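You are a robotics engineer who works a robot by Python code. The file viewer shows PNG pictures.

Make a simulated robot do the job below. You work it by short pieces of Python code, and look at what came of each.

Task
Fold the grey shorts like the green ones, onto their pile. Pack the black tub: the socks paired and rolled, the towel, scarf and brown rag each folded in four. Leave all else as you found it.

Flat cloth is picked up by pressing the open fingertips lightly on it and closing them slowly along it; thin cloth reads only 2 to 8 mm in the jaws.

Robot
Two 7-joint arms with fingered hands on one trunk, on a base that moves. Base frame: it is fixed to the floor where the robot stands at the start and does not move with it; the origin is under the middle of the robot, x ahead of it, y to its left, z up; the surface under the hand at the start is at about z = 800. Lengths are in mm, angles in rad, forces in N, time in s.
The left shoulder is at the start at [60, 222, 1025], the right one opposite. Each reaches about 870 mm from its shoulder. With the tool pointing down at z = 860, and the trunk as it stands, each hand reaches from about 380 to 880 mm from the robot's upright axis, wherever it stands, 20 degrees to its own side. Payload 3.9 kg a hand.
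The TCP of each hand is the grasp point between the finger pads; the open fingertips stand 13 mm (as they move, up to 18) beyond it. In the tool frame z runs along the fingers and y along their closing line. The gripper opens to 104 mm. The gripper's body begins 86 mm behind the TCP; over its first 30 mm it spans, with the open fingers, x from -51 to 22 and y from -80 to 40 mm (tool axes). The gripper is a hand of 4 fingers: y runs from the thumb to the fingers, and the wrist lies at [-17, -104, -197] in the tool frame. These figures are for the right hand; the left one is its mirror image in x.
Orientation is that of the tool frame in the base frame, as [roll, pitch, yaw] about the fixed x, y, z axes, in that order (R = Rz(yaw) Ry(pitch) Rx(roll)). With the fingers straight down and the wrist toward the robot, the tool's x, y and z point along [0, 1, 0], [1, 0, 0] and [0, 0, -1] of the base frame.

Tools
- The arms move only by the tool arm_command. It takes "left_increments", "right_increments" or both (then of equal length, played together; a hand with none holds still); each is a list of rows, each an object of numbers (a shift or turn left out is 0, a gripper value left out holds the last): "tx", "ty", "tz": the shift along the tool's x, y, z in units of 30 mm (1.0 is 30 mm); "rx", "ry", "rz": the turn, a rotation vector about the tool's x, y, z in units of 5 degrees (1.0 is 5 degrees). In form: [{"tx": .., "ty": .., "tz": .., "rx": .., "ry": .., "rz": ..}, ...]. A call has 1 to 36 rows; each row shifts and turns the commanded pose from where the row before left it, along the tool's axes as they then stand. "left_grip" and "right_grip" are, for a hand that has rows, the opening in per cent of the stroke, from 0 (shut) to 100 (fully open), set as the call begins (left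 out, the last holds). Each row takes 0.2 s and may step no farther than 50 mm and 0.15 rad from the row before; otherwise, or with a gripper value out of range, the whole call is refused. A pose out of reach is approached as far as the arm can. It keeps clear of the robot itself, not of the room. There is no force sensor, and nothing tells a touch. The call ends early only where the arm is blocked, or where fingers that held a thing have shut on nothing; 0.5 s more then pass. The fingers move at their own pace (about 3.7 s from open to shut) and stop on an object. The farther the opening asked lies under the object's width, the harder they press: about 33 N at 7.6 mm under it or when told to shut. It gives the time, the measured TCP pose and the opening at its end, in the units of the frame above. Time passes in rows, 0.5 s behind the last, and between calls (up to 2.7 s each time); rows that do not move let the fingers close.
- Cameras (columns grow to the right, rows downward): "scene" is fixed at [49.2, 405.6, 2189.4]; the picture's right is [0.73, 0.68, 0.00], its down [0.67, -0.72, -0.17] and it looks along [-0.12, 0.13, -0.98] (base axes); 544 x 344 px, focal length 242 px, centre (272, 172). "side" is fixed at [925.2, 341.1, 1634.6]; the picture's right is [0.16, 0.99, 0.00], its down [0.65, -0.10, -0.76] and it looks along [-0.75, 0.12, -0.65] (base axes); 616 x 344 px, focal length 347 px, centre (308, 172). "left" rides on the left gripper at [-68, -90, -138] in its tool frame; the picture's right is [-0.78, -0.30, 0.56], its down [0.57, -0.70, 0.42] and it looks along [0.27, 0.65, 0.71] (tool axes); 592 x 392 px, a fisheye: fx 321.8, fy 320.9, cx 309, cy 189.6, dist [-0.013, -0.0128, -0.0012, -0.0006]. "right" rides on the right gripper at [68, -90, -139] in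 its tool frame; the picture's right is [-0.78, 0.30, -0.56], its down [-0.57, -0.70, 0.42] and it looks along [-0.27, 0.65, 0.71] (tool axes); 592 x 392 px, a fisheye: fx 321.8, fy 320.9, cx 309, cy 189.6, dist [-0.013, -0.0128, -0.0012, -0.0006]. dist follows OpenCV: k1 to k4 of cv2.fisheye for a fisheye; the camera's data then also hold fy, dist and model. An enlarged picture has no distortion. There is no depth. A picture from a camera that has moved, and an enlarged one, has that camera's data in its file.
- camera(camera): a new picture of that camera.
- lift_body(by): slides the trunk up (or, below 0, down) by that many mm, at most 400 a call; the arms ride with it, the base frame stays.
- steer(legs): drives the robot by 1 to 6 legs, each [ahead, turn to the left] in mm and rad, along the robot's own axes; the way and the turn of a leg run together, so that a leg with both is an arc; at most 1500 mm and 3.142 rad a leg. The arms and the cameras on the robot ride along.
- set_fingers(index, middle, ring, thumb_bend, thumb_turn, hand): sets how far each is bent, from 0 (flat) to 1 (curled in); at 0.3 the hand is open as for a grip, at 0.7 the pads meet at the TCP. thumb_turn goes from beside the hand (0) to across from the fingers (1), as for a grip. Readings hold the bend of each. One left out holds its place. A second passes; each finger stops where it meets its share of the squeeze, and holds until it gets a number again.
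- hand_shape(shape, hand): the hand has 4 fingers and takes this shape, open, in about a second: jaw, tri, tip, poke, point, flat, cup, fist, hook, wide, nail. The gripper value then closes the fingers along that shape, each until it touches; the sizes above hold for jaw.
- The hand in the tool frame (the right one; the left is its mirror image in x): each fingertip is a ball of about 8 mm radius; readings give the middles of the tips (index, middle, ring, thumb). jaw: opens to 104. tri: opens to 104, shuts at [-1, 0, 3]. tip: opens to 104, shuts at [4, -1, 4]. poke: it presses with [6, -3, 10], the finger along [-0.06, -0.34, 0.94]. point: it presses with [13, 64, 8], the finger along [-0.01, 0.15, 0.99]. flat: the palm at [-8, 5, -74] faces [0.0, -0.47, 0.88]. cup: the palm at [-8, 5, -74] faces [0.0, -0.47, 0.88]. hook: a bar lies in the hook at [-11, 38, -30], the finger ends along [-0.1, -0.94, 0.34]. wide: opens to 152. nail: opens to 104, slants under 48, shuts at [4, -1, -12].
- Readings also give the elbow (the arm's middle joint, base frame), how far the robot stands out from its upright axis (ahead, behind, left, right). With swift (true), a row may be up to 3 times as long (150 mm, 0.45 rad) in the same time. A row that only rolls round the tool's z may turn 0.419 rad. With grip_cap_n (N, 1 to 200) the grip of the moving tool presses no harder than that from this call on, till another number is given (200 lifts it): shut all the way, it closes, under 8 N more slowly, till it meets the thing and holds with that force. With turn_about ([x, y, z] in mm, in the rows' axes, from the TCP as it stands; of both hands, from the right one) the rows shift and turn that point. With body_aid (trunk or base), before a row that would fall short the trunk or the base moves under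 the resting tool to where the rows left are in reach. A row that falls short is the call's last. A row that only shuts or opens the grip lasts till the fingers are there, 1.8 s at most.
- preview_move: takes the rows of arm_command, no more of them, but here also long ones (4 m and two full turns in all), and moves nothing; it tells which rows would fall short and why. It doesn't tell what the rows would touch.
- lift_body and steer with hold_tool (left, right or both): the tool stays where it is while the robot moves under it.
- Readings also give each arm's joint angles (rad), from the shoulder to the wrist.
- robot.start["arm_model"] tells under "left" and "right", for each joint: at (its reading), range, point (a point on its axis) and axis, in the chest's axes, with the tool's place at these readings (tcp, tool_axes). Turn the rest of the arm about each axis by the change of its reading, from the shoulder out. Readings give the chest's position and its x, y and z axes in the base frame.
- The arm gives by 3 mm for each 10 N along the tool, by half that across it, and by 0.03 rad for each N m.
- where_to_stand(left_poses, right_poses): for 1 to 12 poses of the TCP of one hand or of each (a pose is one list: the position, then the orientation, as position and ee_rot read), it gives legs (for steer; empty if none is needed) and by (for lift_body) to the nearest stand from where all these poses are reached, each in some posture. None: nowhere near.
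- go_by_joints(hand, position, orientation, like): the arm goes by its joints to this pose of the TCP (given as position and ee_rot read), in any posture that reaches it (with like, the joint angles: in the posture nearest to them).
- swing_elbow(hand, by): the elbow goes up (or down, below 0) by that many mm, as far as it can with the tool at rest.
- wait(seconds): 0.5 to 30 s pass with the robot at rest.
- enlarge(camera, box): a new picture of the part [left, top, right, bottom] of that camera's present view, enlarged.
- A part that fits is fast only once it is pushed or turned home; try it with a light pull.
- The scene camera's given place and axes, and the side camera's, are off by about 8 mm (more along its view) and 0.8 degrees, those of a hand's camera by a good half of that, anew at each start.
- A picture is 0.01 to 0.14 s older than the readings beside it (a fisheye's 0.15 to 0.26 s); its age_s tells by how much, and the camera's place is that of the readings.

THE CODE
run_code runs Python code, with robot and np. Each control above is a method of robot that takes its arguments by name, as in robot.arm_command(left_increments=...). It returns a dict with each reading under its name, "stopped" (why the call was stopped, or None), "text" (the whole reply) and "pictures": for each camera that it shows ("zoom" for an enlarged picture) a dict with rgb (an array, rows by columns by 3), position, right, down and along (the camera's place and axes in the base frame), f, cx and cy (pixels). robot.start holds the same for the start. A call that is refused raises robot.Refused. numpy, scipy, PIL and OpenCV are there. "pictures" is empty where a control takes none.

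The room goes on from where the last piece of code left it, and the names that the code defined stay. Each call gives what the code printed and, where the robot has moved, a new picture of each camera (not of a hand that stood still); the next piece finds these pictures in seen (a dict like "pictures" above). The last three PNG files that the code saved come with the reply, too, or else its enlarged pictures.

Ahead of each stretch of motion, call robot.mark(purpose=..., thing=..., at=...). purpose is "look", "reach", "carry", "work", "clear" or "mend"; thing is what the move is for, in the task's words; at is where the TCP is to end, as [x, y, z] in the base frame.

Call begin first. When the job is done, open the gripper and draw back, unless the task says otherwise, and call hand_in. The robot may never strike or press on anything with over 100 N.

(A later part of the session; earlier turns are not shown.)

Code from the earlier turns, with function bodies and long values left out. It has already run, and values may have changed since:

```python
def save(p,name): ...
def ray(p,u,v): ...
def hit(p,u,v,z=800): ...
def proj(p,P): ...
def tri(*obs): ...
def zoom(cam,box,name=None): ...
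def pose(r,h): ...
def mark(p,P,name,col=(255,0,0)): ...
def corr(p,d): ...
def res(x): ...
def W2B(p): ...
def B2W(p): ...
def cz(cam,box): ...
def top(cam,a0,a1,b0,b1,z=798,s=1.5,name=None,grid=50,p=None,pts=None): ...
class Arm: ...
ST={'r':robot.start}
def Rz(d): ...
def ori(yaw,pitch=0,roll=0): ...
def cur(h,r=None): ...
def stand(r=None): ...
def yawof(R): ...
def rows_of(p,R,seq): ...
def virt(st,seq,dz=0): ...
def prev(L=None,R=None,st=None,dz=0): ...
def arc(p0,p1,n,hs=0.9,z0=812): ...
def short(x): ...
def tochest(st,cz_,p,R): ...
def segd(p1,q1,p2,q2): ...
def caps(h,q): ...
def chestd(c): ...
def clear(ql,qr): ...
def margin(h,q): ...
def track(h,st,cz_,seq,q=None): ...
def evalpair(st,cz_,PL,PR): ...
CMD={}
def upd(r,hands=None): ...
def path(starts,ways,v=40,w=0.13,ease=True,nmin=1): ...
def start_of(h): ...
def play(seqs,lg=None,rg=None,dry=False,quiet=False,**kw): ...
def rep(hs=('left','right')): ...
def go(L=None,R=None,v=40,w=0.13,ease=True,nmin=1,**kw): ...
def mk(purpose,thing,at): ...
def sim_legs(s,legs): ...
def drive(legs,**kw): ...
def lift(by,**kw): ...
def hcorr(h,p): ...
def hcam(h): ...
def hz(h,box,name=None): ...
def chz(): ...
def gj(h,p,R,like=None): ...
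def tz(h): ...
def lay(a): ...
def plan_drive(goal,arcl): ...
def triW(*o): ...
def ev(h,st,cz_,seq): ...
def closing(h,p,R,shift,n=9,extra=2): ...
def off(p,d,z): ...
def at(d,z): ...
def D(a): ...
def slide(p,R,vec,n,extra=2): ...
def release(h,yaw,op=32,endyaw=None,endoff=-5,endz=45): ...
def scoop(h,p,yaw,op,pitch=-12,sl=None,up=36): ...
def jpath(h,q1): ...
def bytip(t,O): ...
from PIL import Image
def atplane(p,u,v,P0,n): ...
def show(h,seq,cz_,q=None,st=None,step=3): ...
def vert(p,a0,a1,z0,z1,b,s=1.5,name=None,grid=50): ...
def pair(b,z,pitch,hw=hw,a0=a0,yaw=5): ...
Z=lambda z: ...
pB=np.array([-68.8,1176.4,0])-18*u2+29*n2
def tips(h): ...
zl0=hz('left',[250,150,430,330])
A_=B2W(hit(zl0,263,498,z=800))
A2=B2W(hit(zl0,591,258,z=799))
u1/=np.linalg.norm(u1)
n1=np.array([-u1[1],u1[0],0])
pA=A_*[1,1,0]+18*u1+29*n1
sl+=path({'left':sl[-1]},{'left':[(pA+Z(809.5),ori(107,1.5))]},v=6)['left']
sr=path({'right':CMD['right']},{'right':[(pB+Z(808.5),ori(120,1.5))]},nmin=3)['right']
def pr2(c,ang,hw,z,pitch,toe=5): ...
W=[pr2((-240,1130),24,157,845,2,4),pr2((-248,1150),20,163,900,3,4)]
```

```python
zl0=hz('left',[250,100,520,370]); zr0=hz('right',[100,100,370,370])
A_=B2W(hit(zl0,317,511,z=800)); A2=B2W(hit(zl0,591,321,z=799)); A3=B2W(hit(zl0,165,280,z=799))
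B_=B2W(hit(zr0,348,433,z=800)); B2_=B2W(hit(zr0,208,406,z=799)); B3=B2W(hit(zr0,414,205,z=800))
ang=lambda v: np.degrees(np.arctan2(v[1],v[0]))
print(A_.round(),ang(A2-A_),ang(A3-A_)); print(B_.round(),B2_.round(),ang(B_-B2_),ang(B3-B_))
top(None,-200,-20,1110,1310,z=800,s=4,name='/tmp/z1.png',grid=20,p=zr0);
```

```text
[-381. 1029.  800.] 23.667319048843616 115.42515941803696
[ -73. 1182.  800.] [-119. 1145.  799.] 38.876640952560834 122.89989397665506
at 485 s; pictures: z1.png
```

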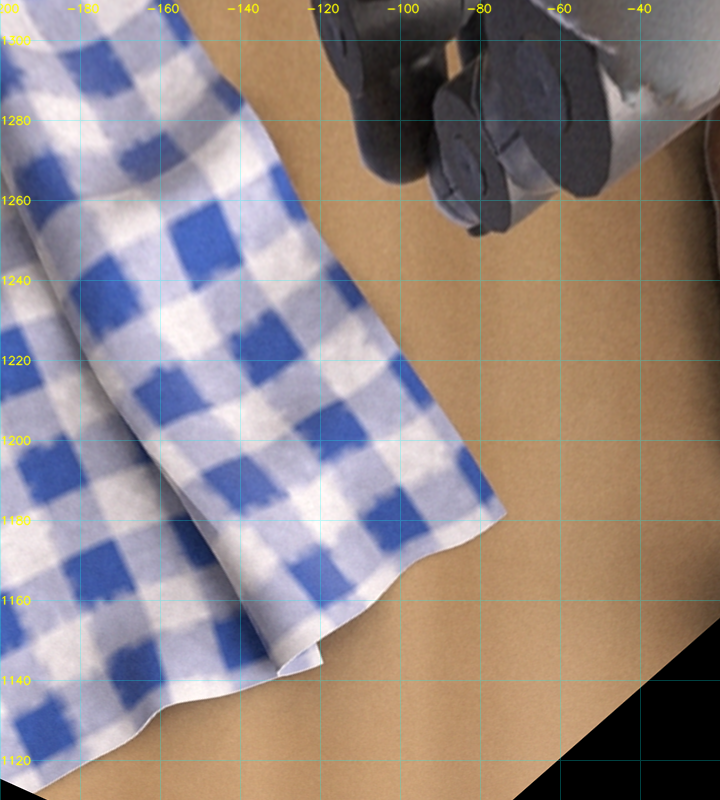

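```python
pA=np.array([-382.3,1074.5,0]); pB=np.array([-111,1207.5,0])
mk('mend','checked scarf',pA+Z(809.5))
go(L=[(pA+Z(850),ori(110,1.5)),(pA+Z(809.5),ori(111,1.5))],R=[(pB+Z(850),ori(121,1.5)),(pB+Z(809),ori(122,1.5))],v=12,lg=54,rg=54)
tips('left'); tips('right')
i1=hz('left',[250,150,430,350])['rgb']; i2=hz('right',[190,150,370,350])['rgb']; Image.fromarray(np.hstack([i1,i2])).save('/tmp/z1.png')
```

```text
left t 488.3 at [-382.1 1074.8  812.1] yaw 111 err [0.2 0.3 2.6] w 55.4 q [ 0.3  0.4 -1.1  1.6 -0.3 -1.3  1.6] elb [-623.  753. 1073.]
right t 488.3 at [-112.3 1207.9  811.4] yaw 122 err [-1.3  0.4  2.4] w 55.8 q [ 0.9  0.9 -1.6  1.3  0.7 -0.2  0.8] elb [  84.  876. 1219.]
left tips [[-10.9, 35.0, 4.4], [10.8, 36.2, 3.7], [33.1, 35.5, 0.7], [1.1, -37.0, 3.2]] z [808.6 809.3 812.2 808. ]
right tips [[9.6, 35.6, 4.1], [-11.4, 36.0, 3.8], [-33.7, 36.2, 0.6], [-0.1, -37.2, 1.9]] z [808.3 808.5 811.7 808.5]
at 488 s; pictures: scene, right, left, side, z1.png
```

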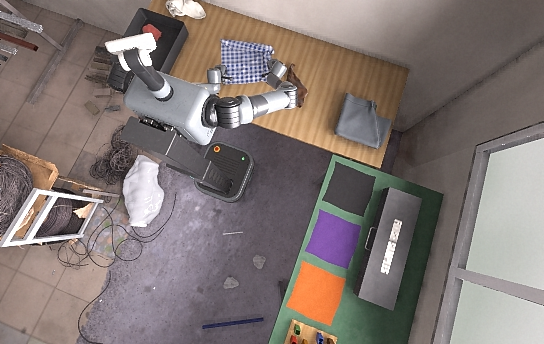

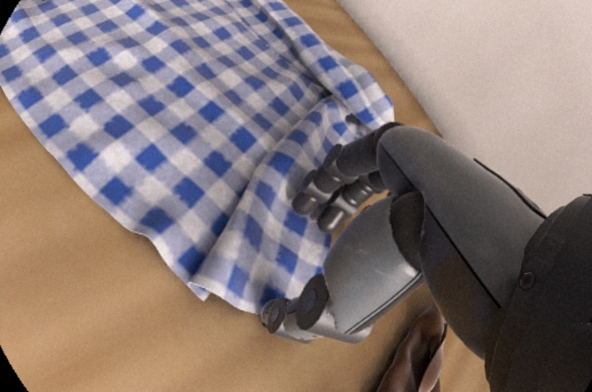

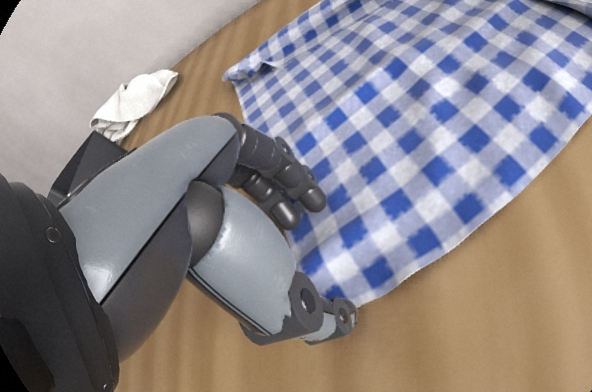

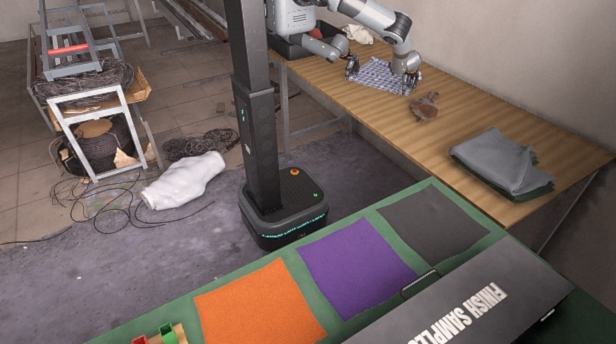

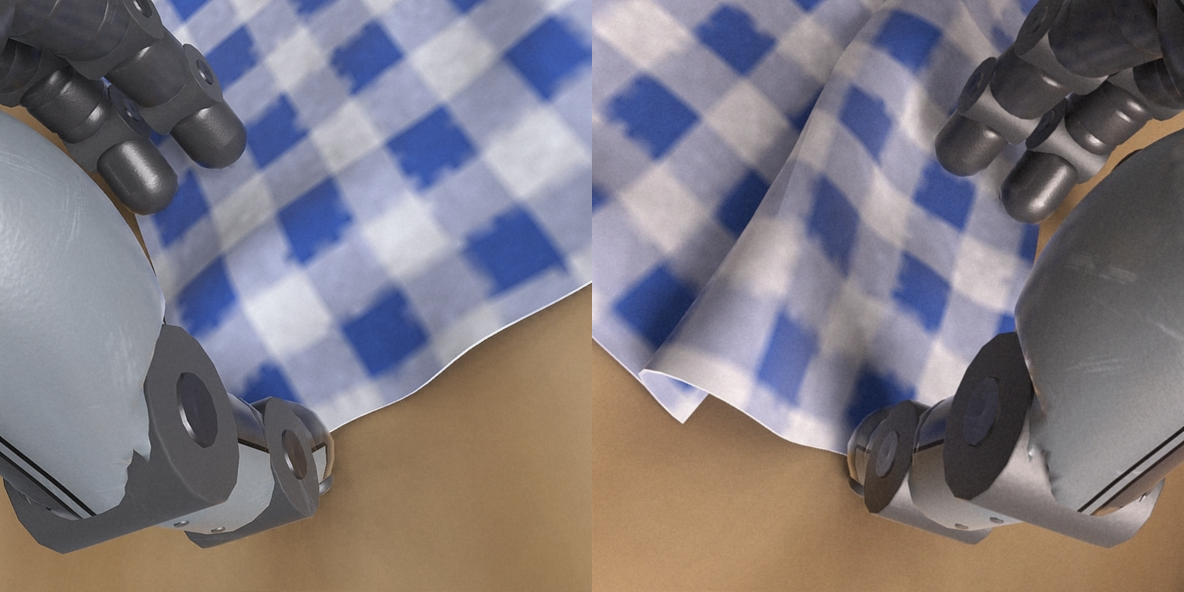

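```python
mk('reach','checked scarf',pA+Z(809))
sl=path({'left':CMD['left']},{'left':[(pA+Z(809.3),ori(111,2.3))]},nmin=16,ease=False)['left']; sr=path({'right':CMD['right']},{'right':[(pB+Z(808.8),ori(122,2.5))]},nmin=16,ease=False)['right']
play({'left':sl,'right':sr},lg=0,rg=0,grip_cap_n=7)
tips('left'); tips('right')
i1=hz('left',[250,150,430,350])['rgb']; i2=hz('right',[190,150,370,350])['rgb']; Image.fromarray(np.hstack([i1,i2])).save('/tmp/z1.png')
```

```text
left t 491.7 at [-381.  1074.1  813.4] yaw 111 err [ 1.3 -0.4  4.1] w 0.0 q [ 0.3  0.4 -1.1  1.6 -0.3 -1.3  1.6] elb [-623.  753. 1073.]
right t 491.7 at [-111.3 1206.6  812.1] yaw 122 err [-0.3 -0.9  3.3] w 0.0 q [ 0.9  0.9 -1.6  1.3  0.6 -0.2  0.8] elb [  87.  870. 1214.]
left tips [[-7.7, 4.1, 4.8], [11.2, 2.1, 3.9], [29.0, 0.1, -0.9], [-0.2, -12.6, 3.8]] z [808.8 809.5 814.2 809.2]
right tips [[6.8, 2.9, 3.5], [-11.1, -0.3, 4.2], [-28.5, 0.7, 0.5], [-1.2, -7.1, 3.7]] z [808.7 807.9 811.7 808.1]
at 492 s; pictures: scene, right, left, side, z1.png
```

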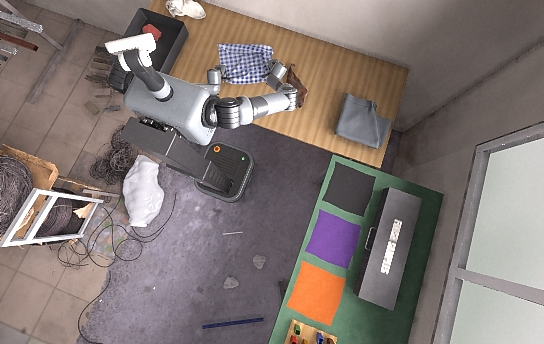

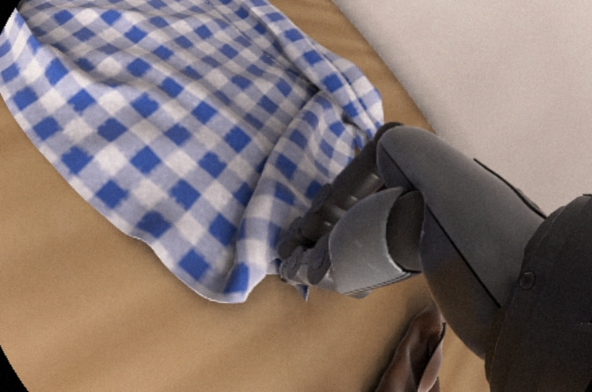

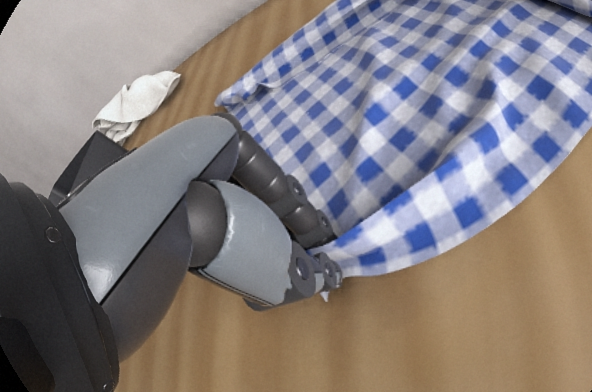

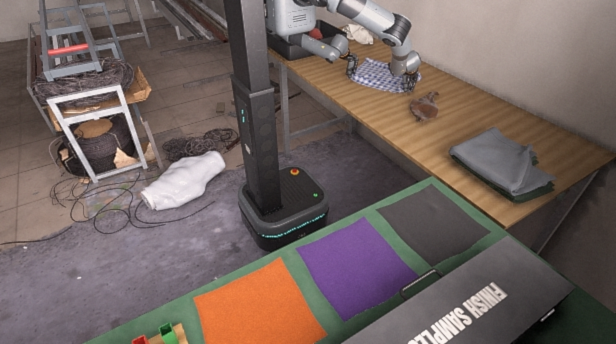

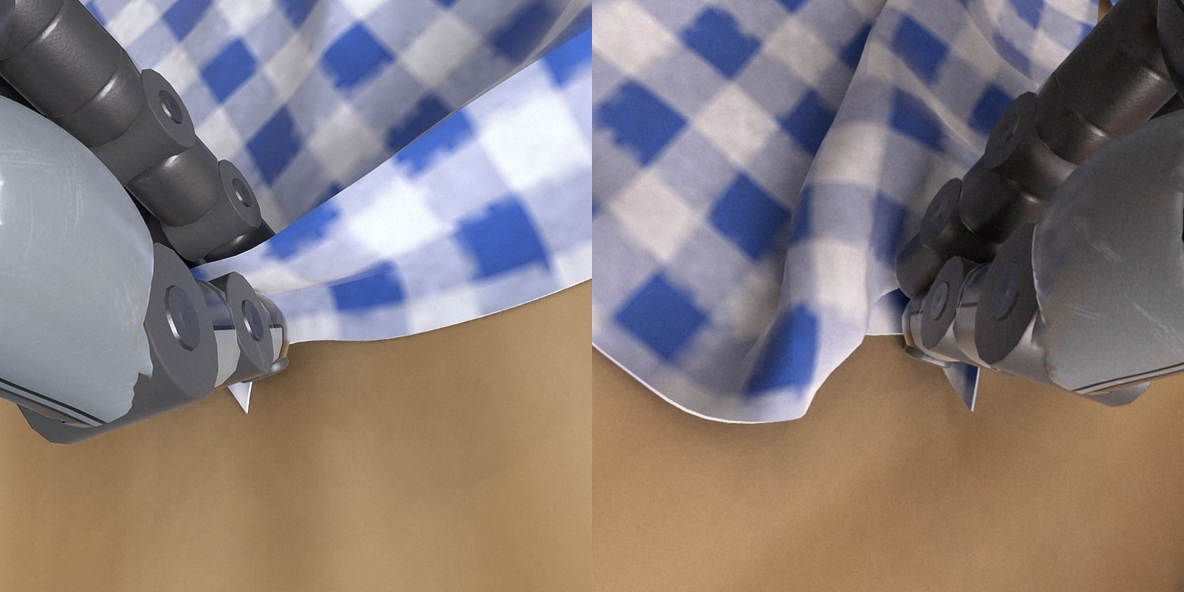

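```python
mk('work','checked scarf',pB+Z(835))
go(L=[(pA+Z(836),ori(111,2.3))],R=[(pB+Z(836),ori(122,2.5))],v=10,grip_cap_n=12)
tips('left'); tips('right')
i1=hz('left',[250,150,430,350])['rgb']; i2=hz('right',[190,150,370,350])['rgb']; Image.fromarray(np.hstack([i1,i2])).save('/tmp/z1.png')
zoom('side',[385,70,435,102],'/tmp/z2.png');
```

```text
left t 493.0 at [-382.7 1075.1  836.8] yaw 111 err [-0.4  0.6  0.8] w 0.0 q [ 0.3  0.4 -1.1  1.7 -0.3 -1.4  1.6] elb [-627.  752. 1074.]
right t 493.0 at [-111.1 1207.7  836.4] yaw 122 err [-0.1  0.2  0.4] w 0.0 q [ 0.9  0.9 -1.6  1.4  0.6 -0.2  0.8] elb [  99.  869. 1231.]
left tips [[-7.7, 4.1, 4.8], [10.4, 0.6, 5.1], [29.0, 0.1, -0.9], [1.0, -10.7, 3.5]] z [832.2 831.7 837.7 832.9]
right tips [[6.6, 5.1, 5.5], [-11.0, 3.1, 3.6], [-29.8, 3.9, 0.8], [-0.2, -6.4, 4.3]] z [831.1 833.  835.9 831.8]
at 495 s; pictures: scene, right, left, side, z1.png, z2.png
```

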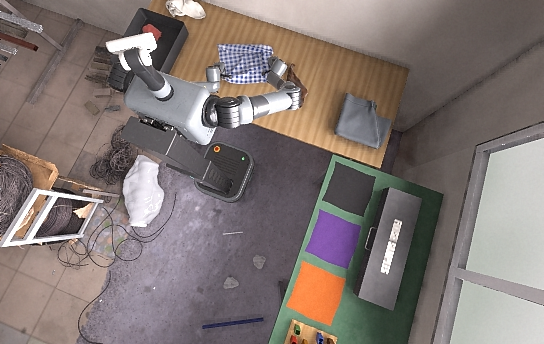

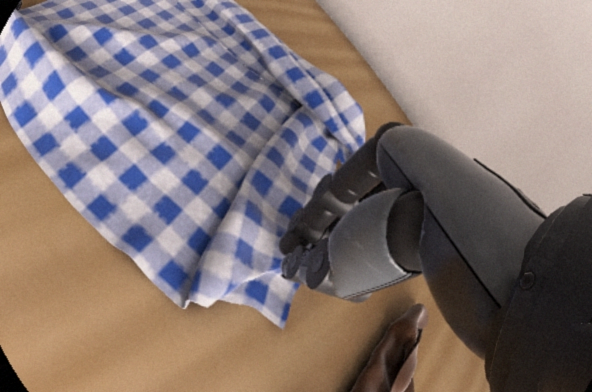

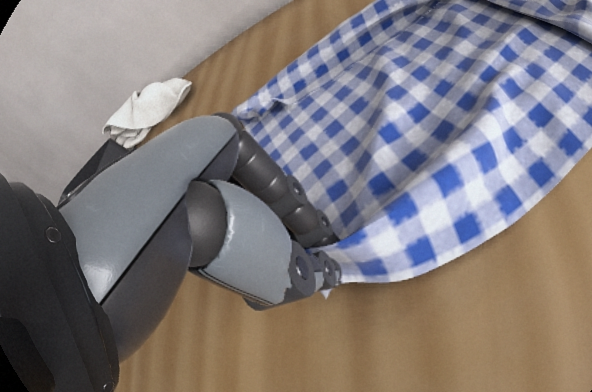

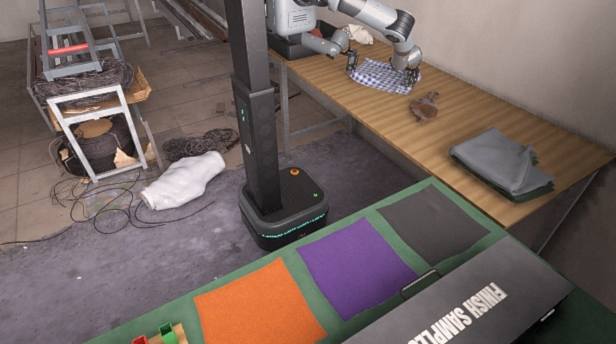

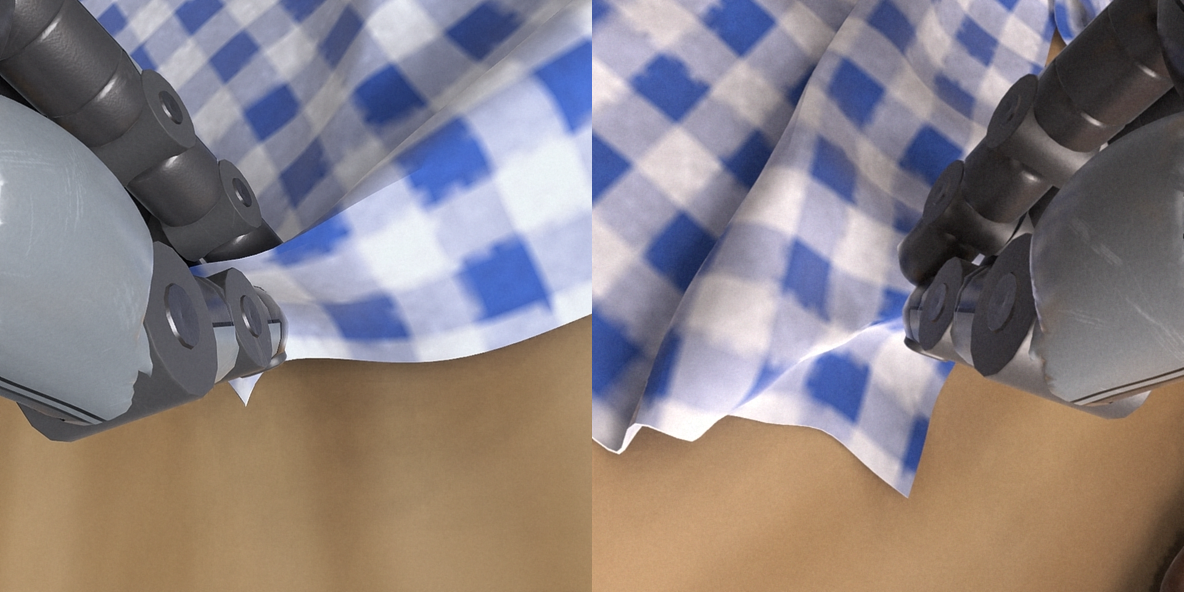

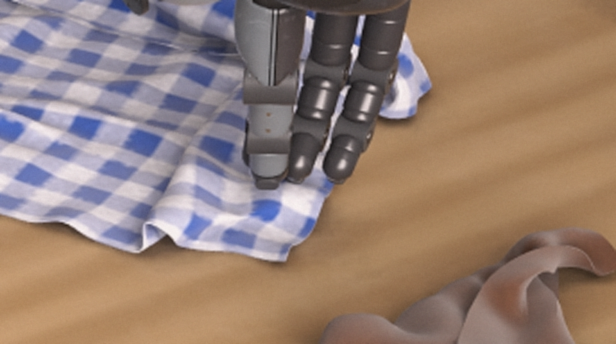

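```python
zr0=hz('right',[190,150,370,350])
B_=B2W(hit(zr0,909-592,497,z=800)); B3=B2W(hit(zr0,952-592,362,z=801)); B2_=B2W(hit(zr0,728-592,416,z=803)); print(B_.round(),ang(B3-B_),ang(B_-B2_))
th=np.radians(126); n2=np.array([np.cos(th),np.sin(th),0]); u2=np.array([n2[1],-n2[0],0])
pB=B_*[1,1,0]-18*u2+43*n2; print(pB)
mk('mend','checked scarf',pB+Z(809))
sr=[CMD['right']]*5+path({'right':CMD['right']},{'right':[(pB+Z(830),ori(123,1.5))]},nmin=4)['right']; sr+=path({'right':sr[-1]},{'right':[(pB+Z(809),ori(123,1.5))]},v=8)['right']
play({'right':sr},rg=54)
d=(pA-pB); d/=np.linalg.norm(d); pA2=pB+d*340; print(np.linalg.norm(pA-pB),pA2)
go(L=[(pA2+Z(828),ori(113,2.3))],v=10)
tips('right')
hz('right',[100,100,370,370],'/tmp/z1.png'); top('scene',-520,-40,980,1420,s=2,name='/tmp/z2.png');
```

```text
[ -78. 1188.  800.] 123.65083178740335 38.00823986128464
[-118.1 1212.4    0. ]
right t 500.9 at [-118.7 1212.7  811.5] yaw 123 err [-0.6  0.4  2.5] w 55.8 q [ 0.9  0.8 -1.7  1.3  0.7 -0.2  0.8] elb [  77.  882. 1221.]
298.0190102822693 [-419.5 1055.1    0. ]
left t 502.5 at [-419.7 1054.9  828.9] yaw 113 err [-0.2 -0.2  0.9] w 0.0 q [ 0.2  0.5 -1.1  1.7 -0.3 -1.3  1.6] elb [-655.  728. 1080.]
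right tips [[9.5, 34.6, 3.9], [-11.2, 36.0, 3.8], [-32.9, 35.4, -0.8], [-0.9, -36.7, 2.9]] z [808.3 808.5 813.1 807.8]
at 502 s; pictures: scene, right, left, side, z1.png, z2.png
```

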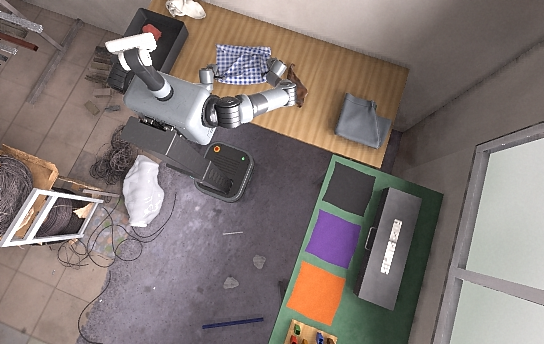

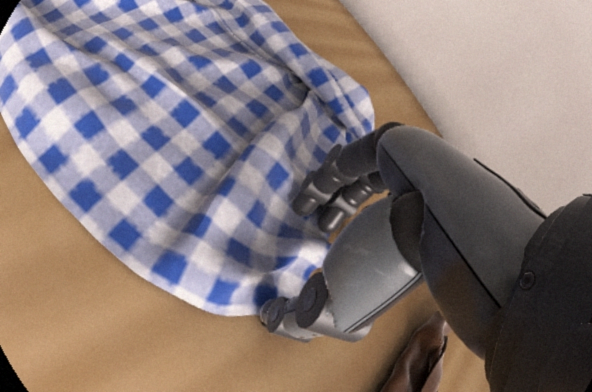

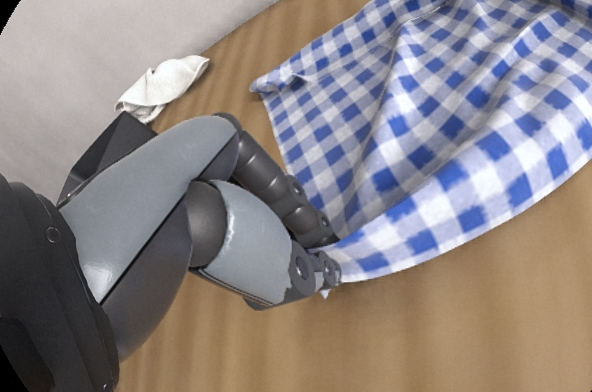

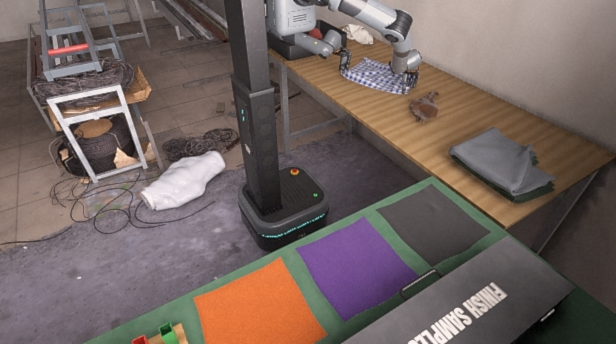

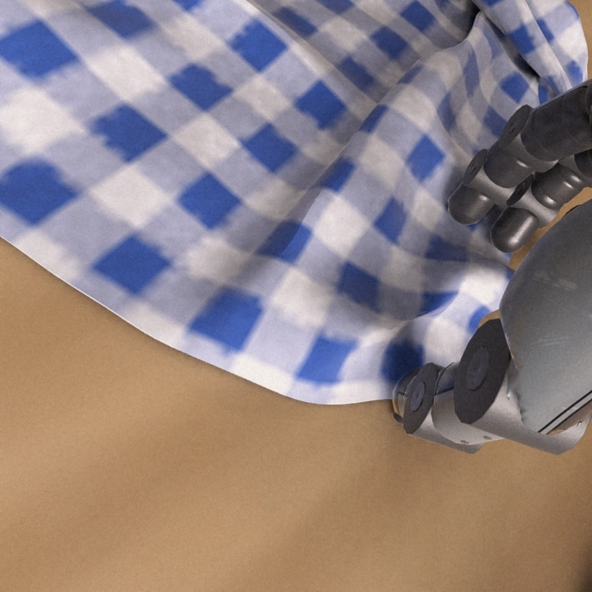

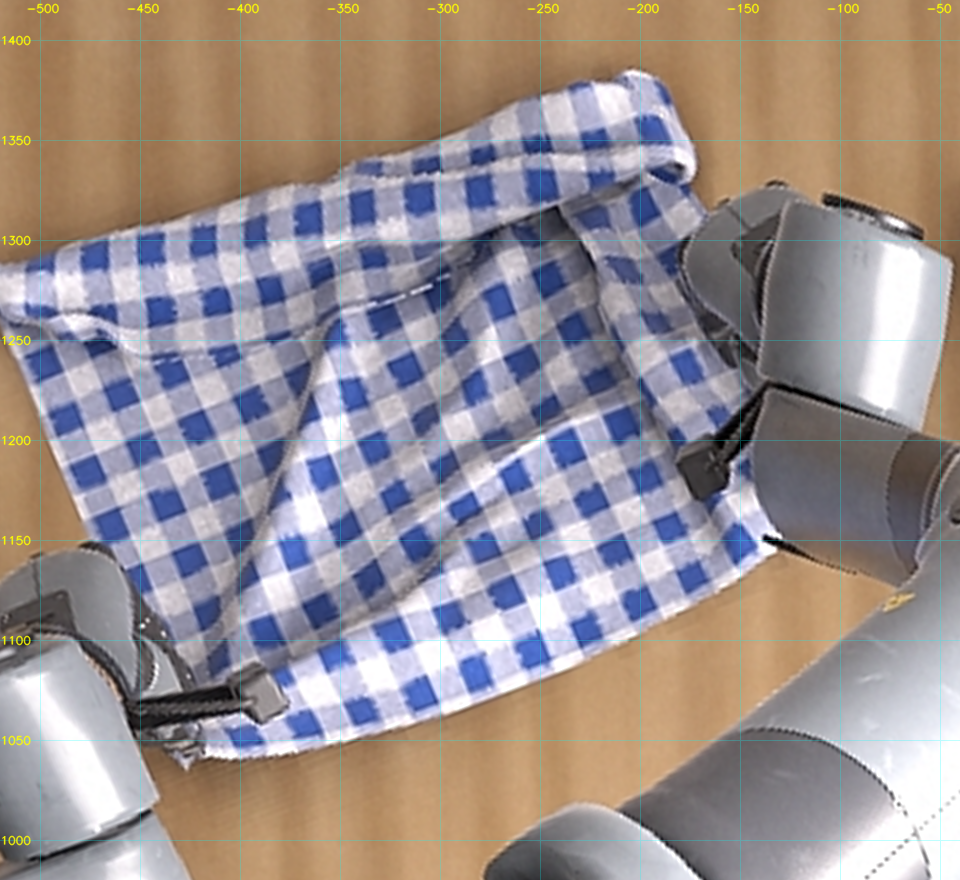

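```python
mk('reach','checked scarf',pB+Z(809))
pA3=pB+d*346
sl=slide(*CMD['left'],(pA3-pA2),2,14); sr=path({'right':CMD['right']},{'right':[(pB+Z(808.5),ori(123,2.0))]},nmin=16,ease=False)['right']
play({'right':sr},rg=0,grip_cap_n=7)
tips('right'); i1=hz('right',[190,150,370,350])['rgb']
go(R=[(pB+Z(832),ori(123,2.0))],v=10,grip_cap_n=12)
i2=hz('right',[190,150,370,350])['rgb']; Image.fromarray(np.hstack([i1,i2])).save('/tmp/z1.png')
```

```text
right t 508.0 at [-119.  1212.9  811.2] yaw 123 err [-0.9  0.5  2.7] w 0.0 q [ 0.9  0.8 -1.7  1.3  0.7 -0.2  0.8] elb [  78.  879. 1218.]
right tips [[7.1, -1.7, 2.1], [-11.0, -2.3, 2.9], [-28.3, -0.6, -0.2], [0.6, -17.1, 2.4]] z [809.  808.2 811.4 808.2]
right t 509.1 at [-118.3 1213.2  832.6] yaw 123 err [-0.2  0.8  0.6] w 0.0 q [ 0.9  0.9 -1.7  1.4  0.7 -0.2  0.8] elb [  89.  879. 1233.]
at 509 s; pictures: scene, right, side, z1.png
```

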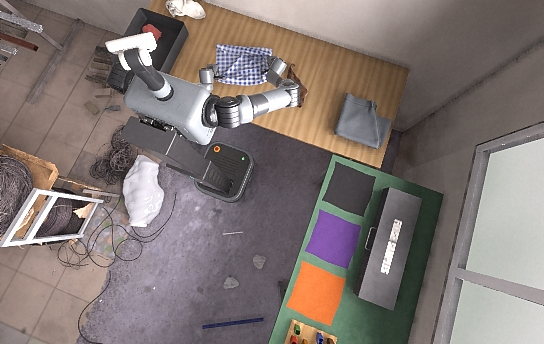

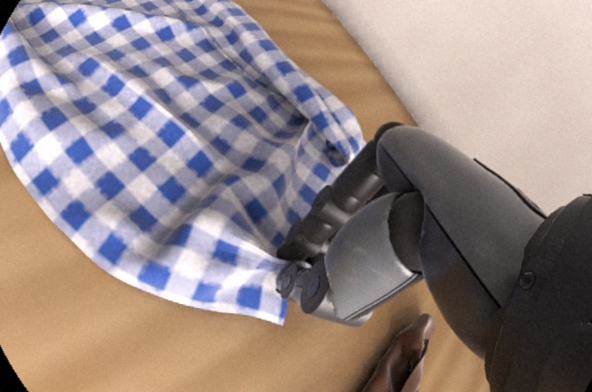

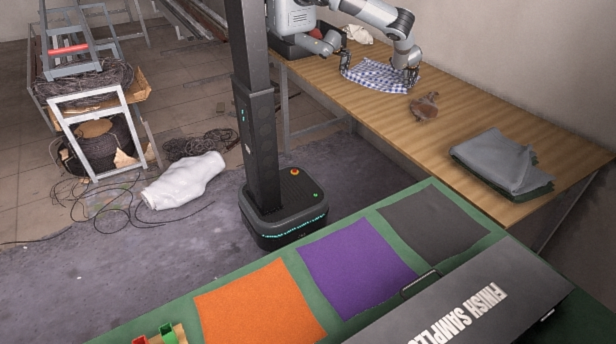

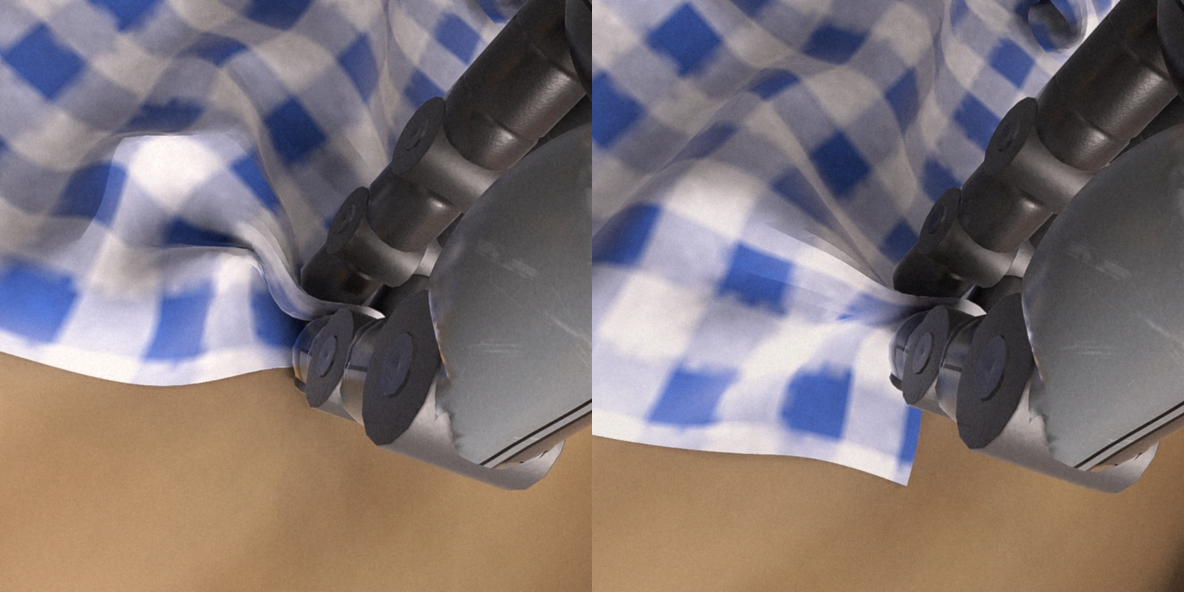

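```python
mk('work','checked scarf',(-60,1230,1215))
W=[pr2((-272,1160),24,168,900,4,3),pr2((-258,1215),12,168,1060,8,3),pr2((-240,1230),0,168,1215,12,3)]
WL=[w[0] for w in W]; WR=[w[1] for w in W]
x=go(L=WL,R=WR,v=28,dry=True)
if x.get('every row is in reach') is not None:
    go(L=WL,R=WR,v=28)
    i1=vert(hcam('left'),-480,0,740,1280,1230,s=1.3); i2=vert(hcam('right'),-480,0,740,1280,1230,s=1.3)
    Image.fromarray(np.hstack([i1,i2])).save('/tmp/z1.png')
    zs=cz('side',[350,0,460,90]); save(zs,'/tmp/z2.png'); zc=cz('scene',[205,0,305,75]); save(zc,'/tmp/z3.png')
```

```text
17 rows: every row is in reach
left t 513.0 at [-408.2 1231.2 1215.4] yaw 87 err [-0.2  1.2  0.4] w 0.0 q [ 0.8  0.7 -0.6  2.   0.4 -1.5  0.9] elb [-659.  894. 1204.]
right t 513.0 at [ -72.  1231.4 1215.5] yaw 93 err [0.  1.4 0.5] w 0.0 q [ 1.3  1.5 -1.3  2.1  0.9 -0.9  1.2] elb [ 165.  810. 1401.]
at 515 s; pictures: scene, right, left, side, z1.png, z2.png, z3.png
```

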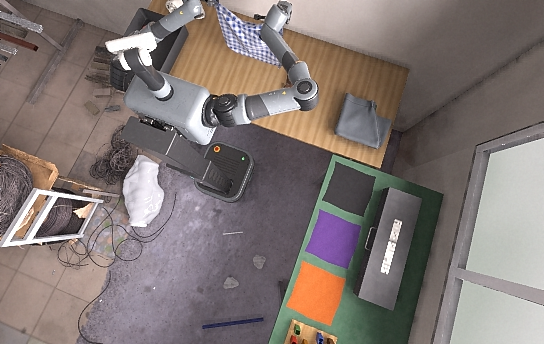

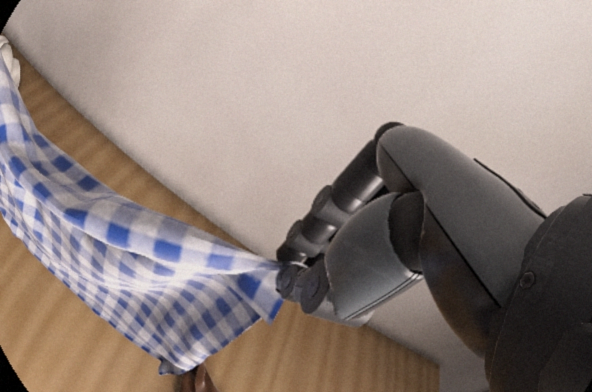

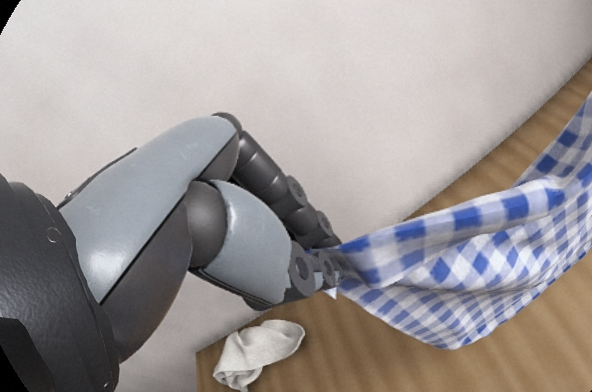

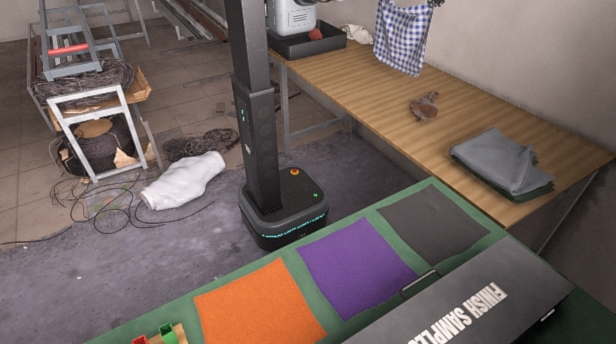

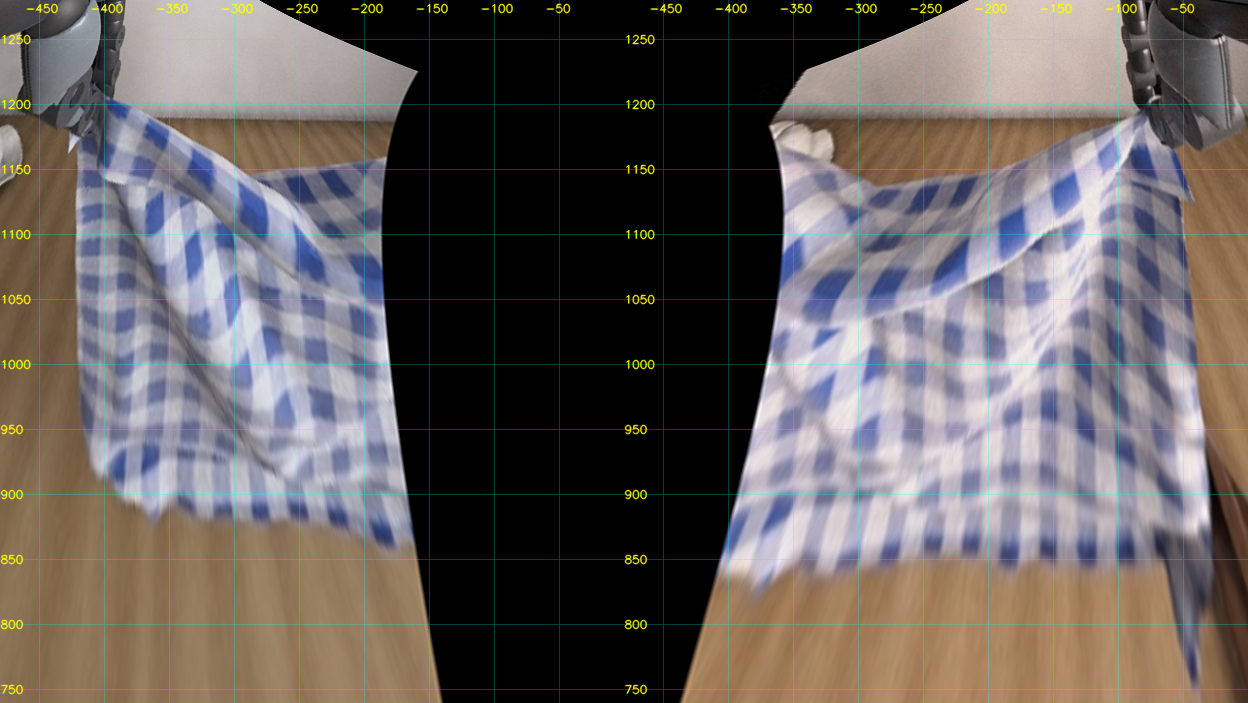

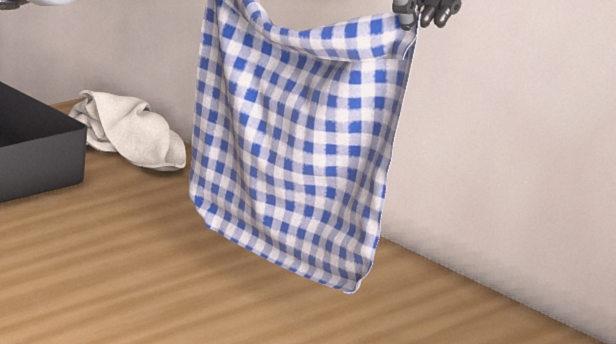

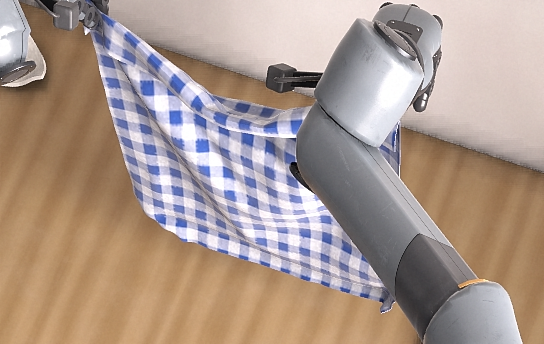

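```python
W=[pr2((-240,1230),0,179,1215,12,3)]
go(L=[w[0] for w in W],R=[w[1] for w in W],v=6)
i1=vert(hcam('left'),-480,0,740,1280,1230,s=1.3); i2=vert(hcam('right'),-480,0,740,1280,1230,s=1.3)
Image.fromarray(np.hstack([i1,i2])).save('/tmp/z1.png')
zs=cz('side',[366,36,430,84]); save(zs,'/tmp/z2.png'); zc=cz('scene',[222,30,290,74]); save(zc,'/tmp/z3.png')
```

```text
left t 516.4 at [-418.6 1230.5 1215.4] yaw 87 err [0.4 0.5 0.4] w 0.0 q [ 0.8  0.7 -0.6  2.   0.4 -1.5  0.9] elb [-665.  889. 1203.]
right t 516.4 at [ -61.3 1231.  1215.7] yaw 93 err [-0.3  1.   0.7] w 0.0 q [ 1.3  1.5 -1.3  2.1  0.9 -0.9  1.1] elb [ 168.  803. 1402.]
at 517 s; pictures: scene, right, left, side, z1.png, z2.png, z3.png
```

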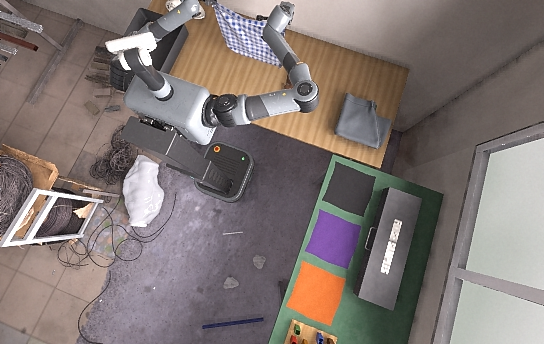

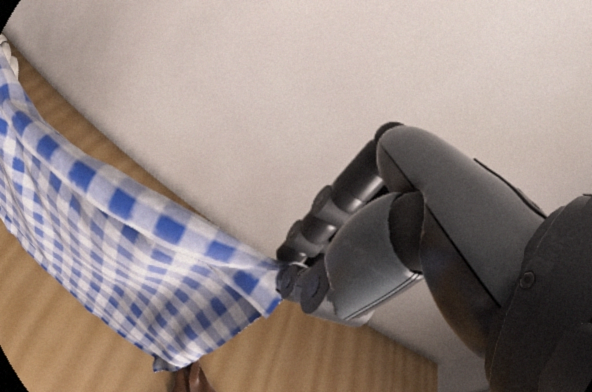

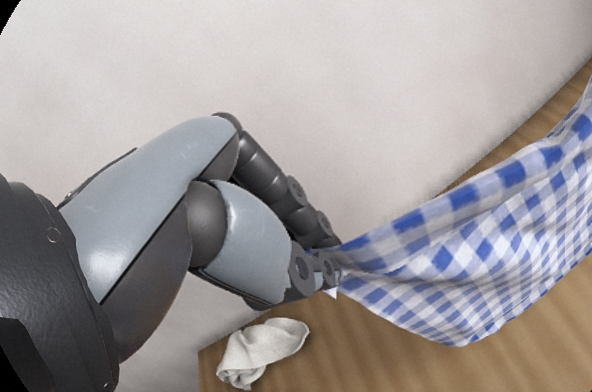

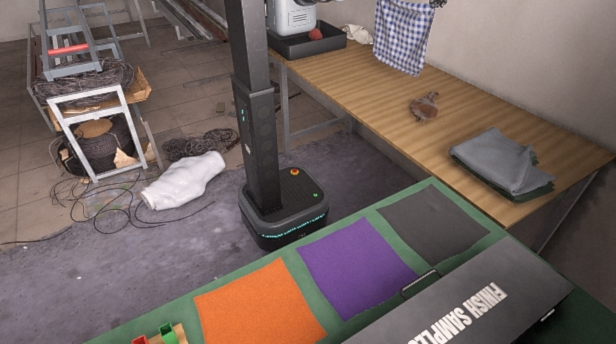

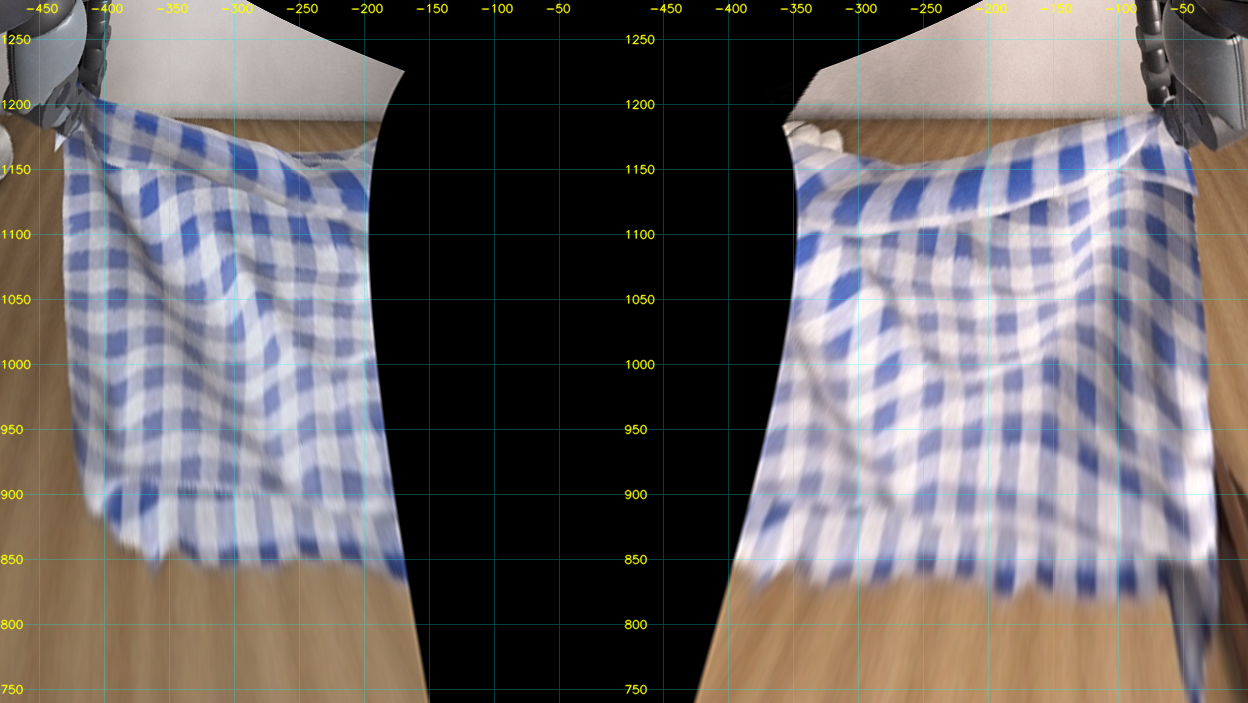

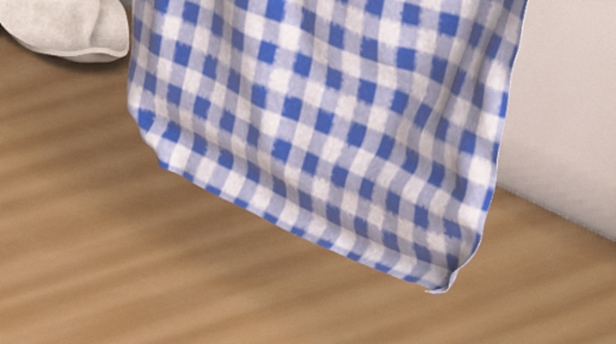

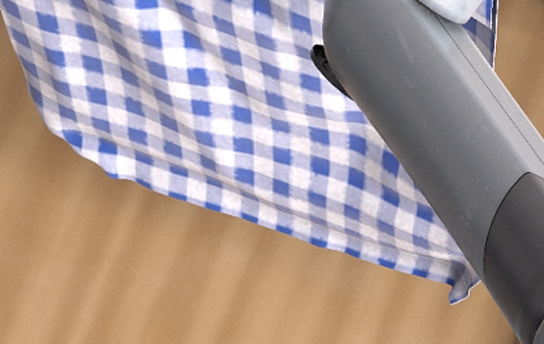

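```python
def both(W): return [w[0] for w in W],[w[1] for w in W]
st2=np.array([-305,756,90.2])
W1=[pr2((-243,1320),0,182,1195,6,3),pr2((-243,1290),0,182,1160,3,3),pr2((-243,1375),0,182,1075,8,3),pr2((-243,1465),0,182,985,12,3)]
W2=[pr2((-243,1440),0,182,935,0,3),pr2((-243,1385),0,182,885,-15,3),pr2((-243,1348),0,182,838,-25,3)]
WL,WR=both(W1+W2)
s0={h:(CMD[h][0]+[0,170,0],CMD[h][1]) for h in ('left','right')}
seq=path(s0,{'left':WL,'right':WR},v=30)
for h in seq: t=show(h,seq[h],chz(),q=np.array(ST['r'][h+'_joint angles']),st=st2)
```

```text
left 0 [-421. 1384. 1214.] [ 0.9  0.8 -0.7  2.   0.6 -1.5  1. ] 0
left 3 [-425. 1304. 1183.] [ 1.   1.2 -1.   2.3  0.8 -1.4  1.3] 0
left 6 [-425. 1326. 1114.] [ 1.   1.1 -1.1  2.2  0.6 -1.2  1.4] 0
left 9 [-425. 1394. 1059.] [ 0.9  1.  -1.2  1.9  0.4 -1.1  1.3] 0
left 12 [-425. 1460. 1003.] [ 0.9  0.7 -1.1  1.5  0.3 -0.9  1.2] 0
left 15 [-425. 1432.  926.] [ 0.8  0.6 -1.1  1.4  0.5 -1.   1. ] 0
left 18 [-425. 1369.  866.] [ 0.8  0.6 -1.1  1.3  0.8 -1.1  0.9] 0
left 20 [-425. 1348.  838.] [ 0.8  0.5 -1.2  1.2  0.9 -1.1  0.8] 0
right 0 [ -61. 1384. 1214.] [ 1.3  1.5 -1.3  2.1  0.9 -0.9  1.1] 0
right 3 [ -61. 1304. 1183.] [ 1.   1.7 -1.1  2.4  1.  -1.   1.2] 0
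right 6 [ -61. 1326. 1114.] [ 0.8  1.5 -1.   2.2  0.7 -0.9  1.2] 0
right 9 [ -61. 1394. 1059.] [ 0.7  1.2 -1.   1.9  0.6 -0.9  1.1] 0
right 12 [ -61. 1460. 1003.] [ 0.7  1.  -1.   1.6  0.5 -0.7  1. ] 0
right 15 [ -61. 1432.  926.] [ 0.7  0.9 -1.   1.4  0.7 -0.8  0.8] 0
right 18 [ -61. 1369.  866.] [ 0.7  0.8 -1.1  1.4  0.9 -1.   0.7] 0
right 20 [ -61. 1348.  838.] [ 0.7  0.8 -1.1  1.3  1.  -1.   0.7] 0
at 517 s; pictures: none, as the robot has not moved
```

```python
mk('work','checked scarf',(-61,1465,985))
drive([(170,0)])
WL,WR=both(W1)
x=go(L=WL,R=WR,v=26,dry=True)
if x.get('every row is in reach') is not None:
    go(L=WL,R=WR,v=26)
    top('scene',-520,60,1180,1560,s=1.8,name='/tmp/z1.png'); zs=cz('side',[360,20,470,100]); save(zs,'/tmp/z2.png')
```

```text
stand [-309.1  765.2   90.3] None
17 rows: every row is in reach
left t 523.7 at [-425.  1464.7  986. ] yaw 87 err [ 0.  -0.3  1. ] w 0.0 q [ 0.6  0.5 -0.8  1.5  0.2 -1.   0.9] elb [-639. 1031. 1144.]
right t 523.7 at [ -61.3 1464.4  985.2] yaw 93 err [-0.3 -0.6  0.2] w 0.0 q [ 1.   1.1 -1.5  1.6  0.4 -0.6  1.4] elb [ 124. 1040. 1283.]
at 524 s; pictures: scene, right, left, side, z1.png, z2.png
```

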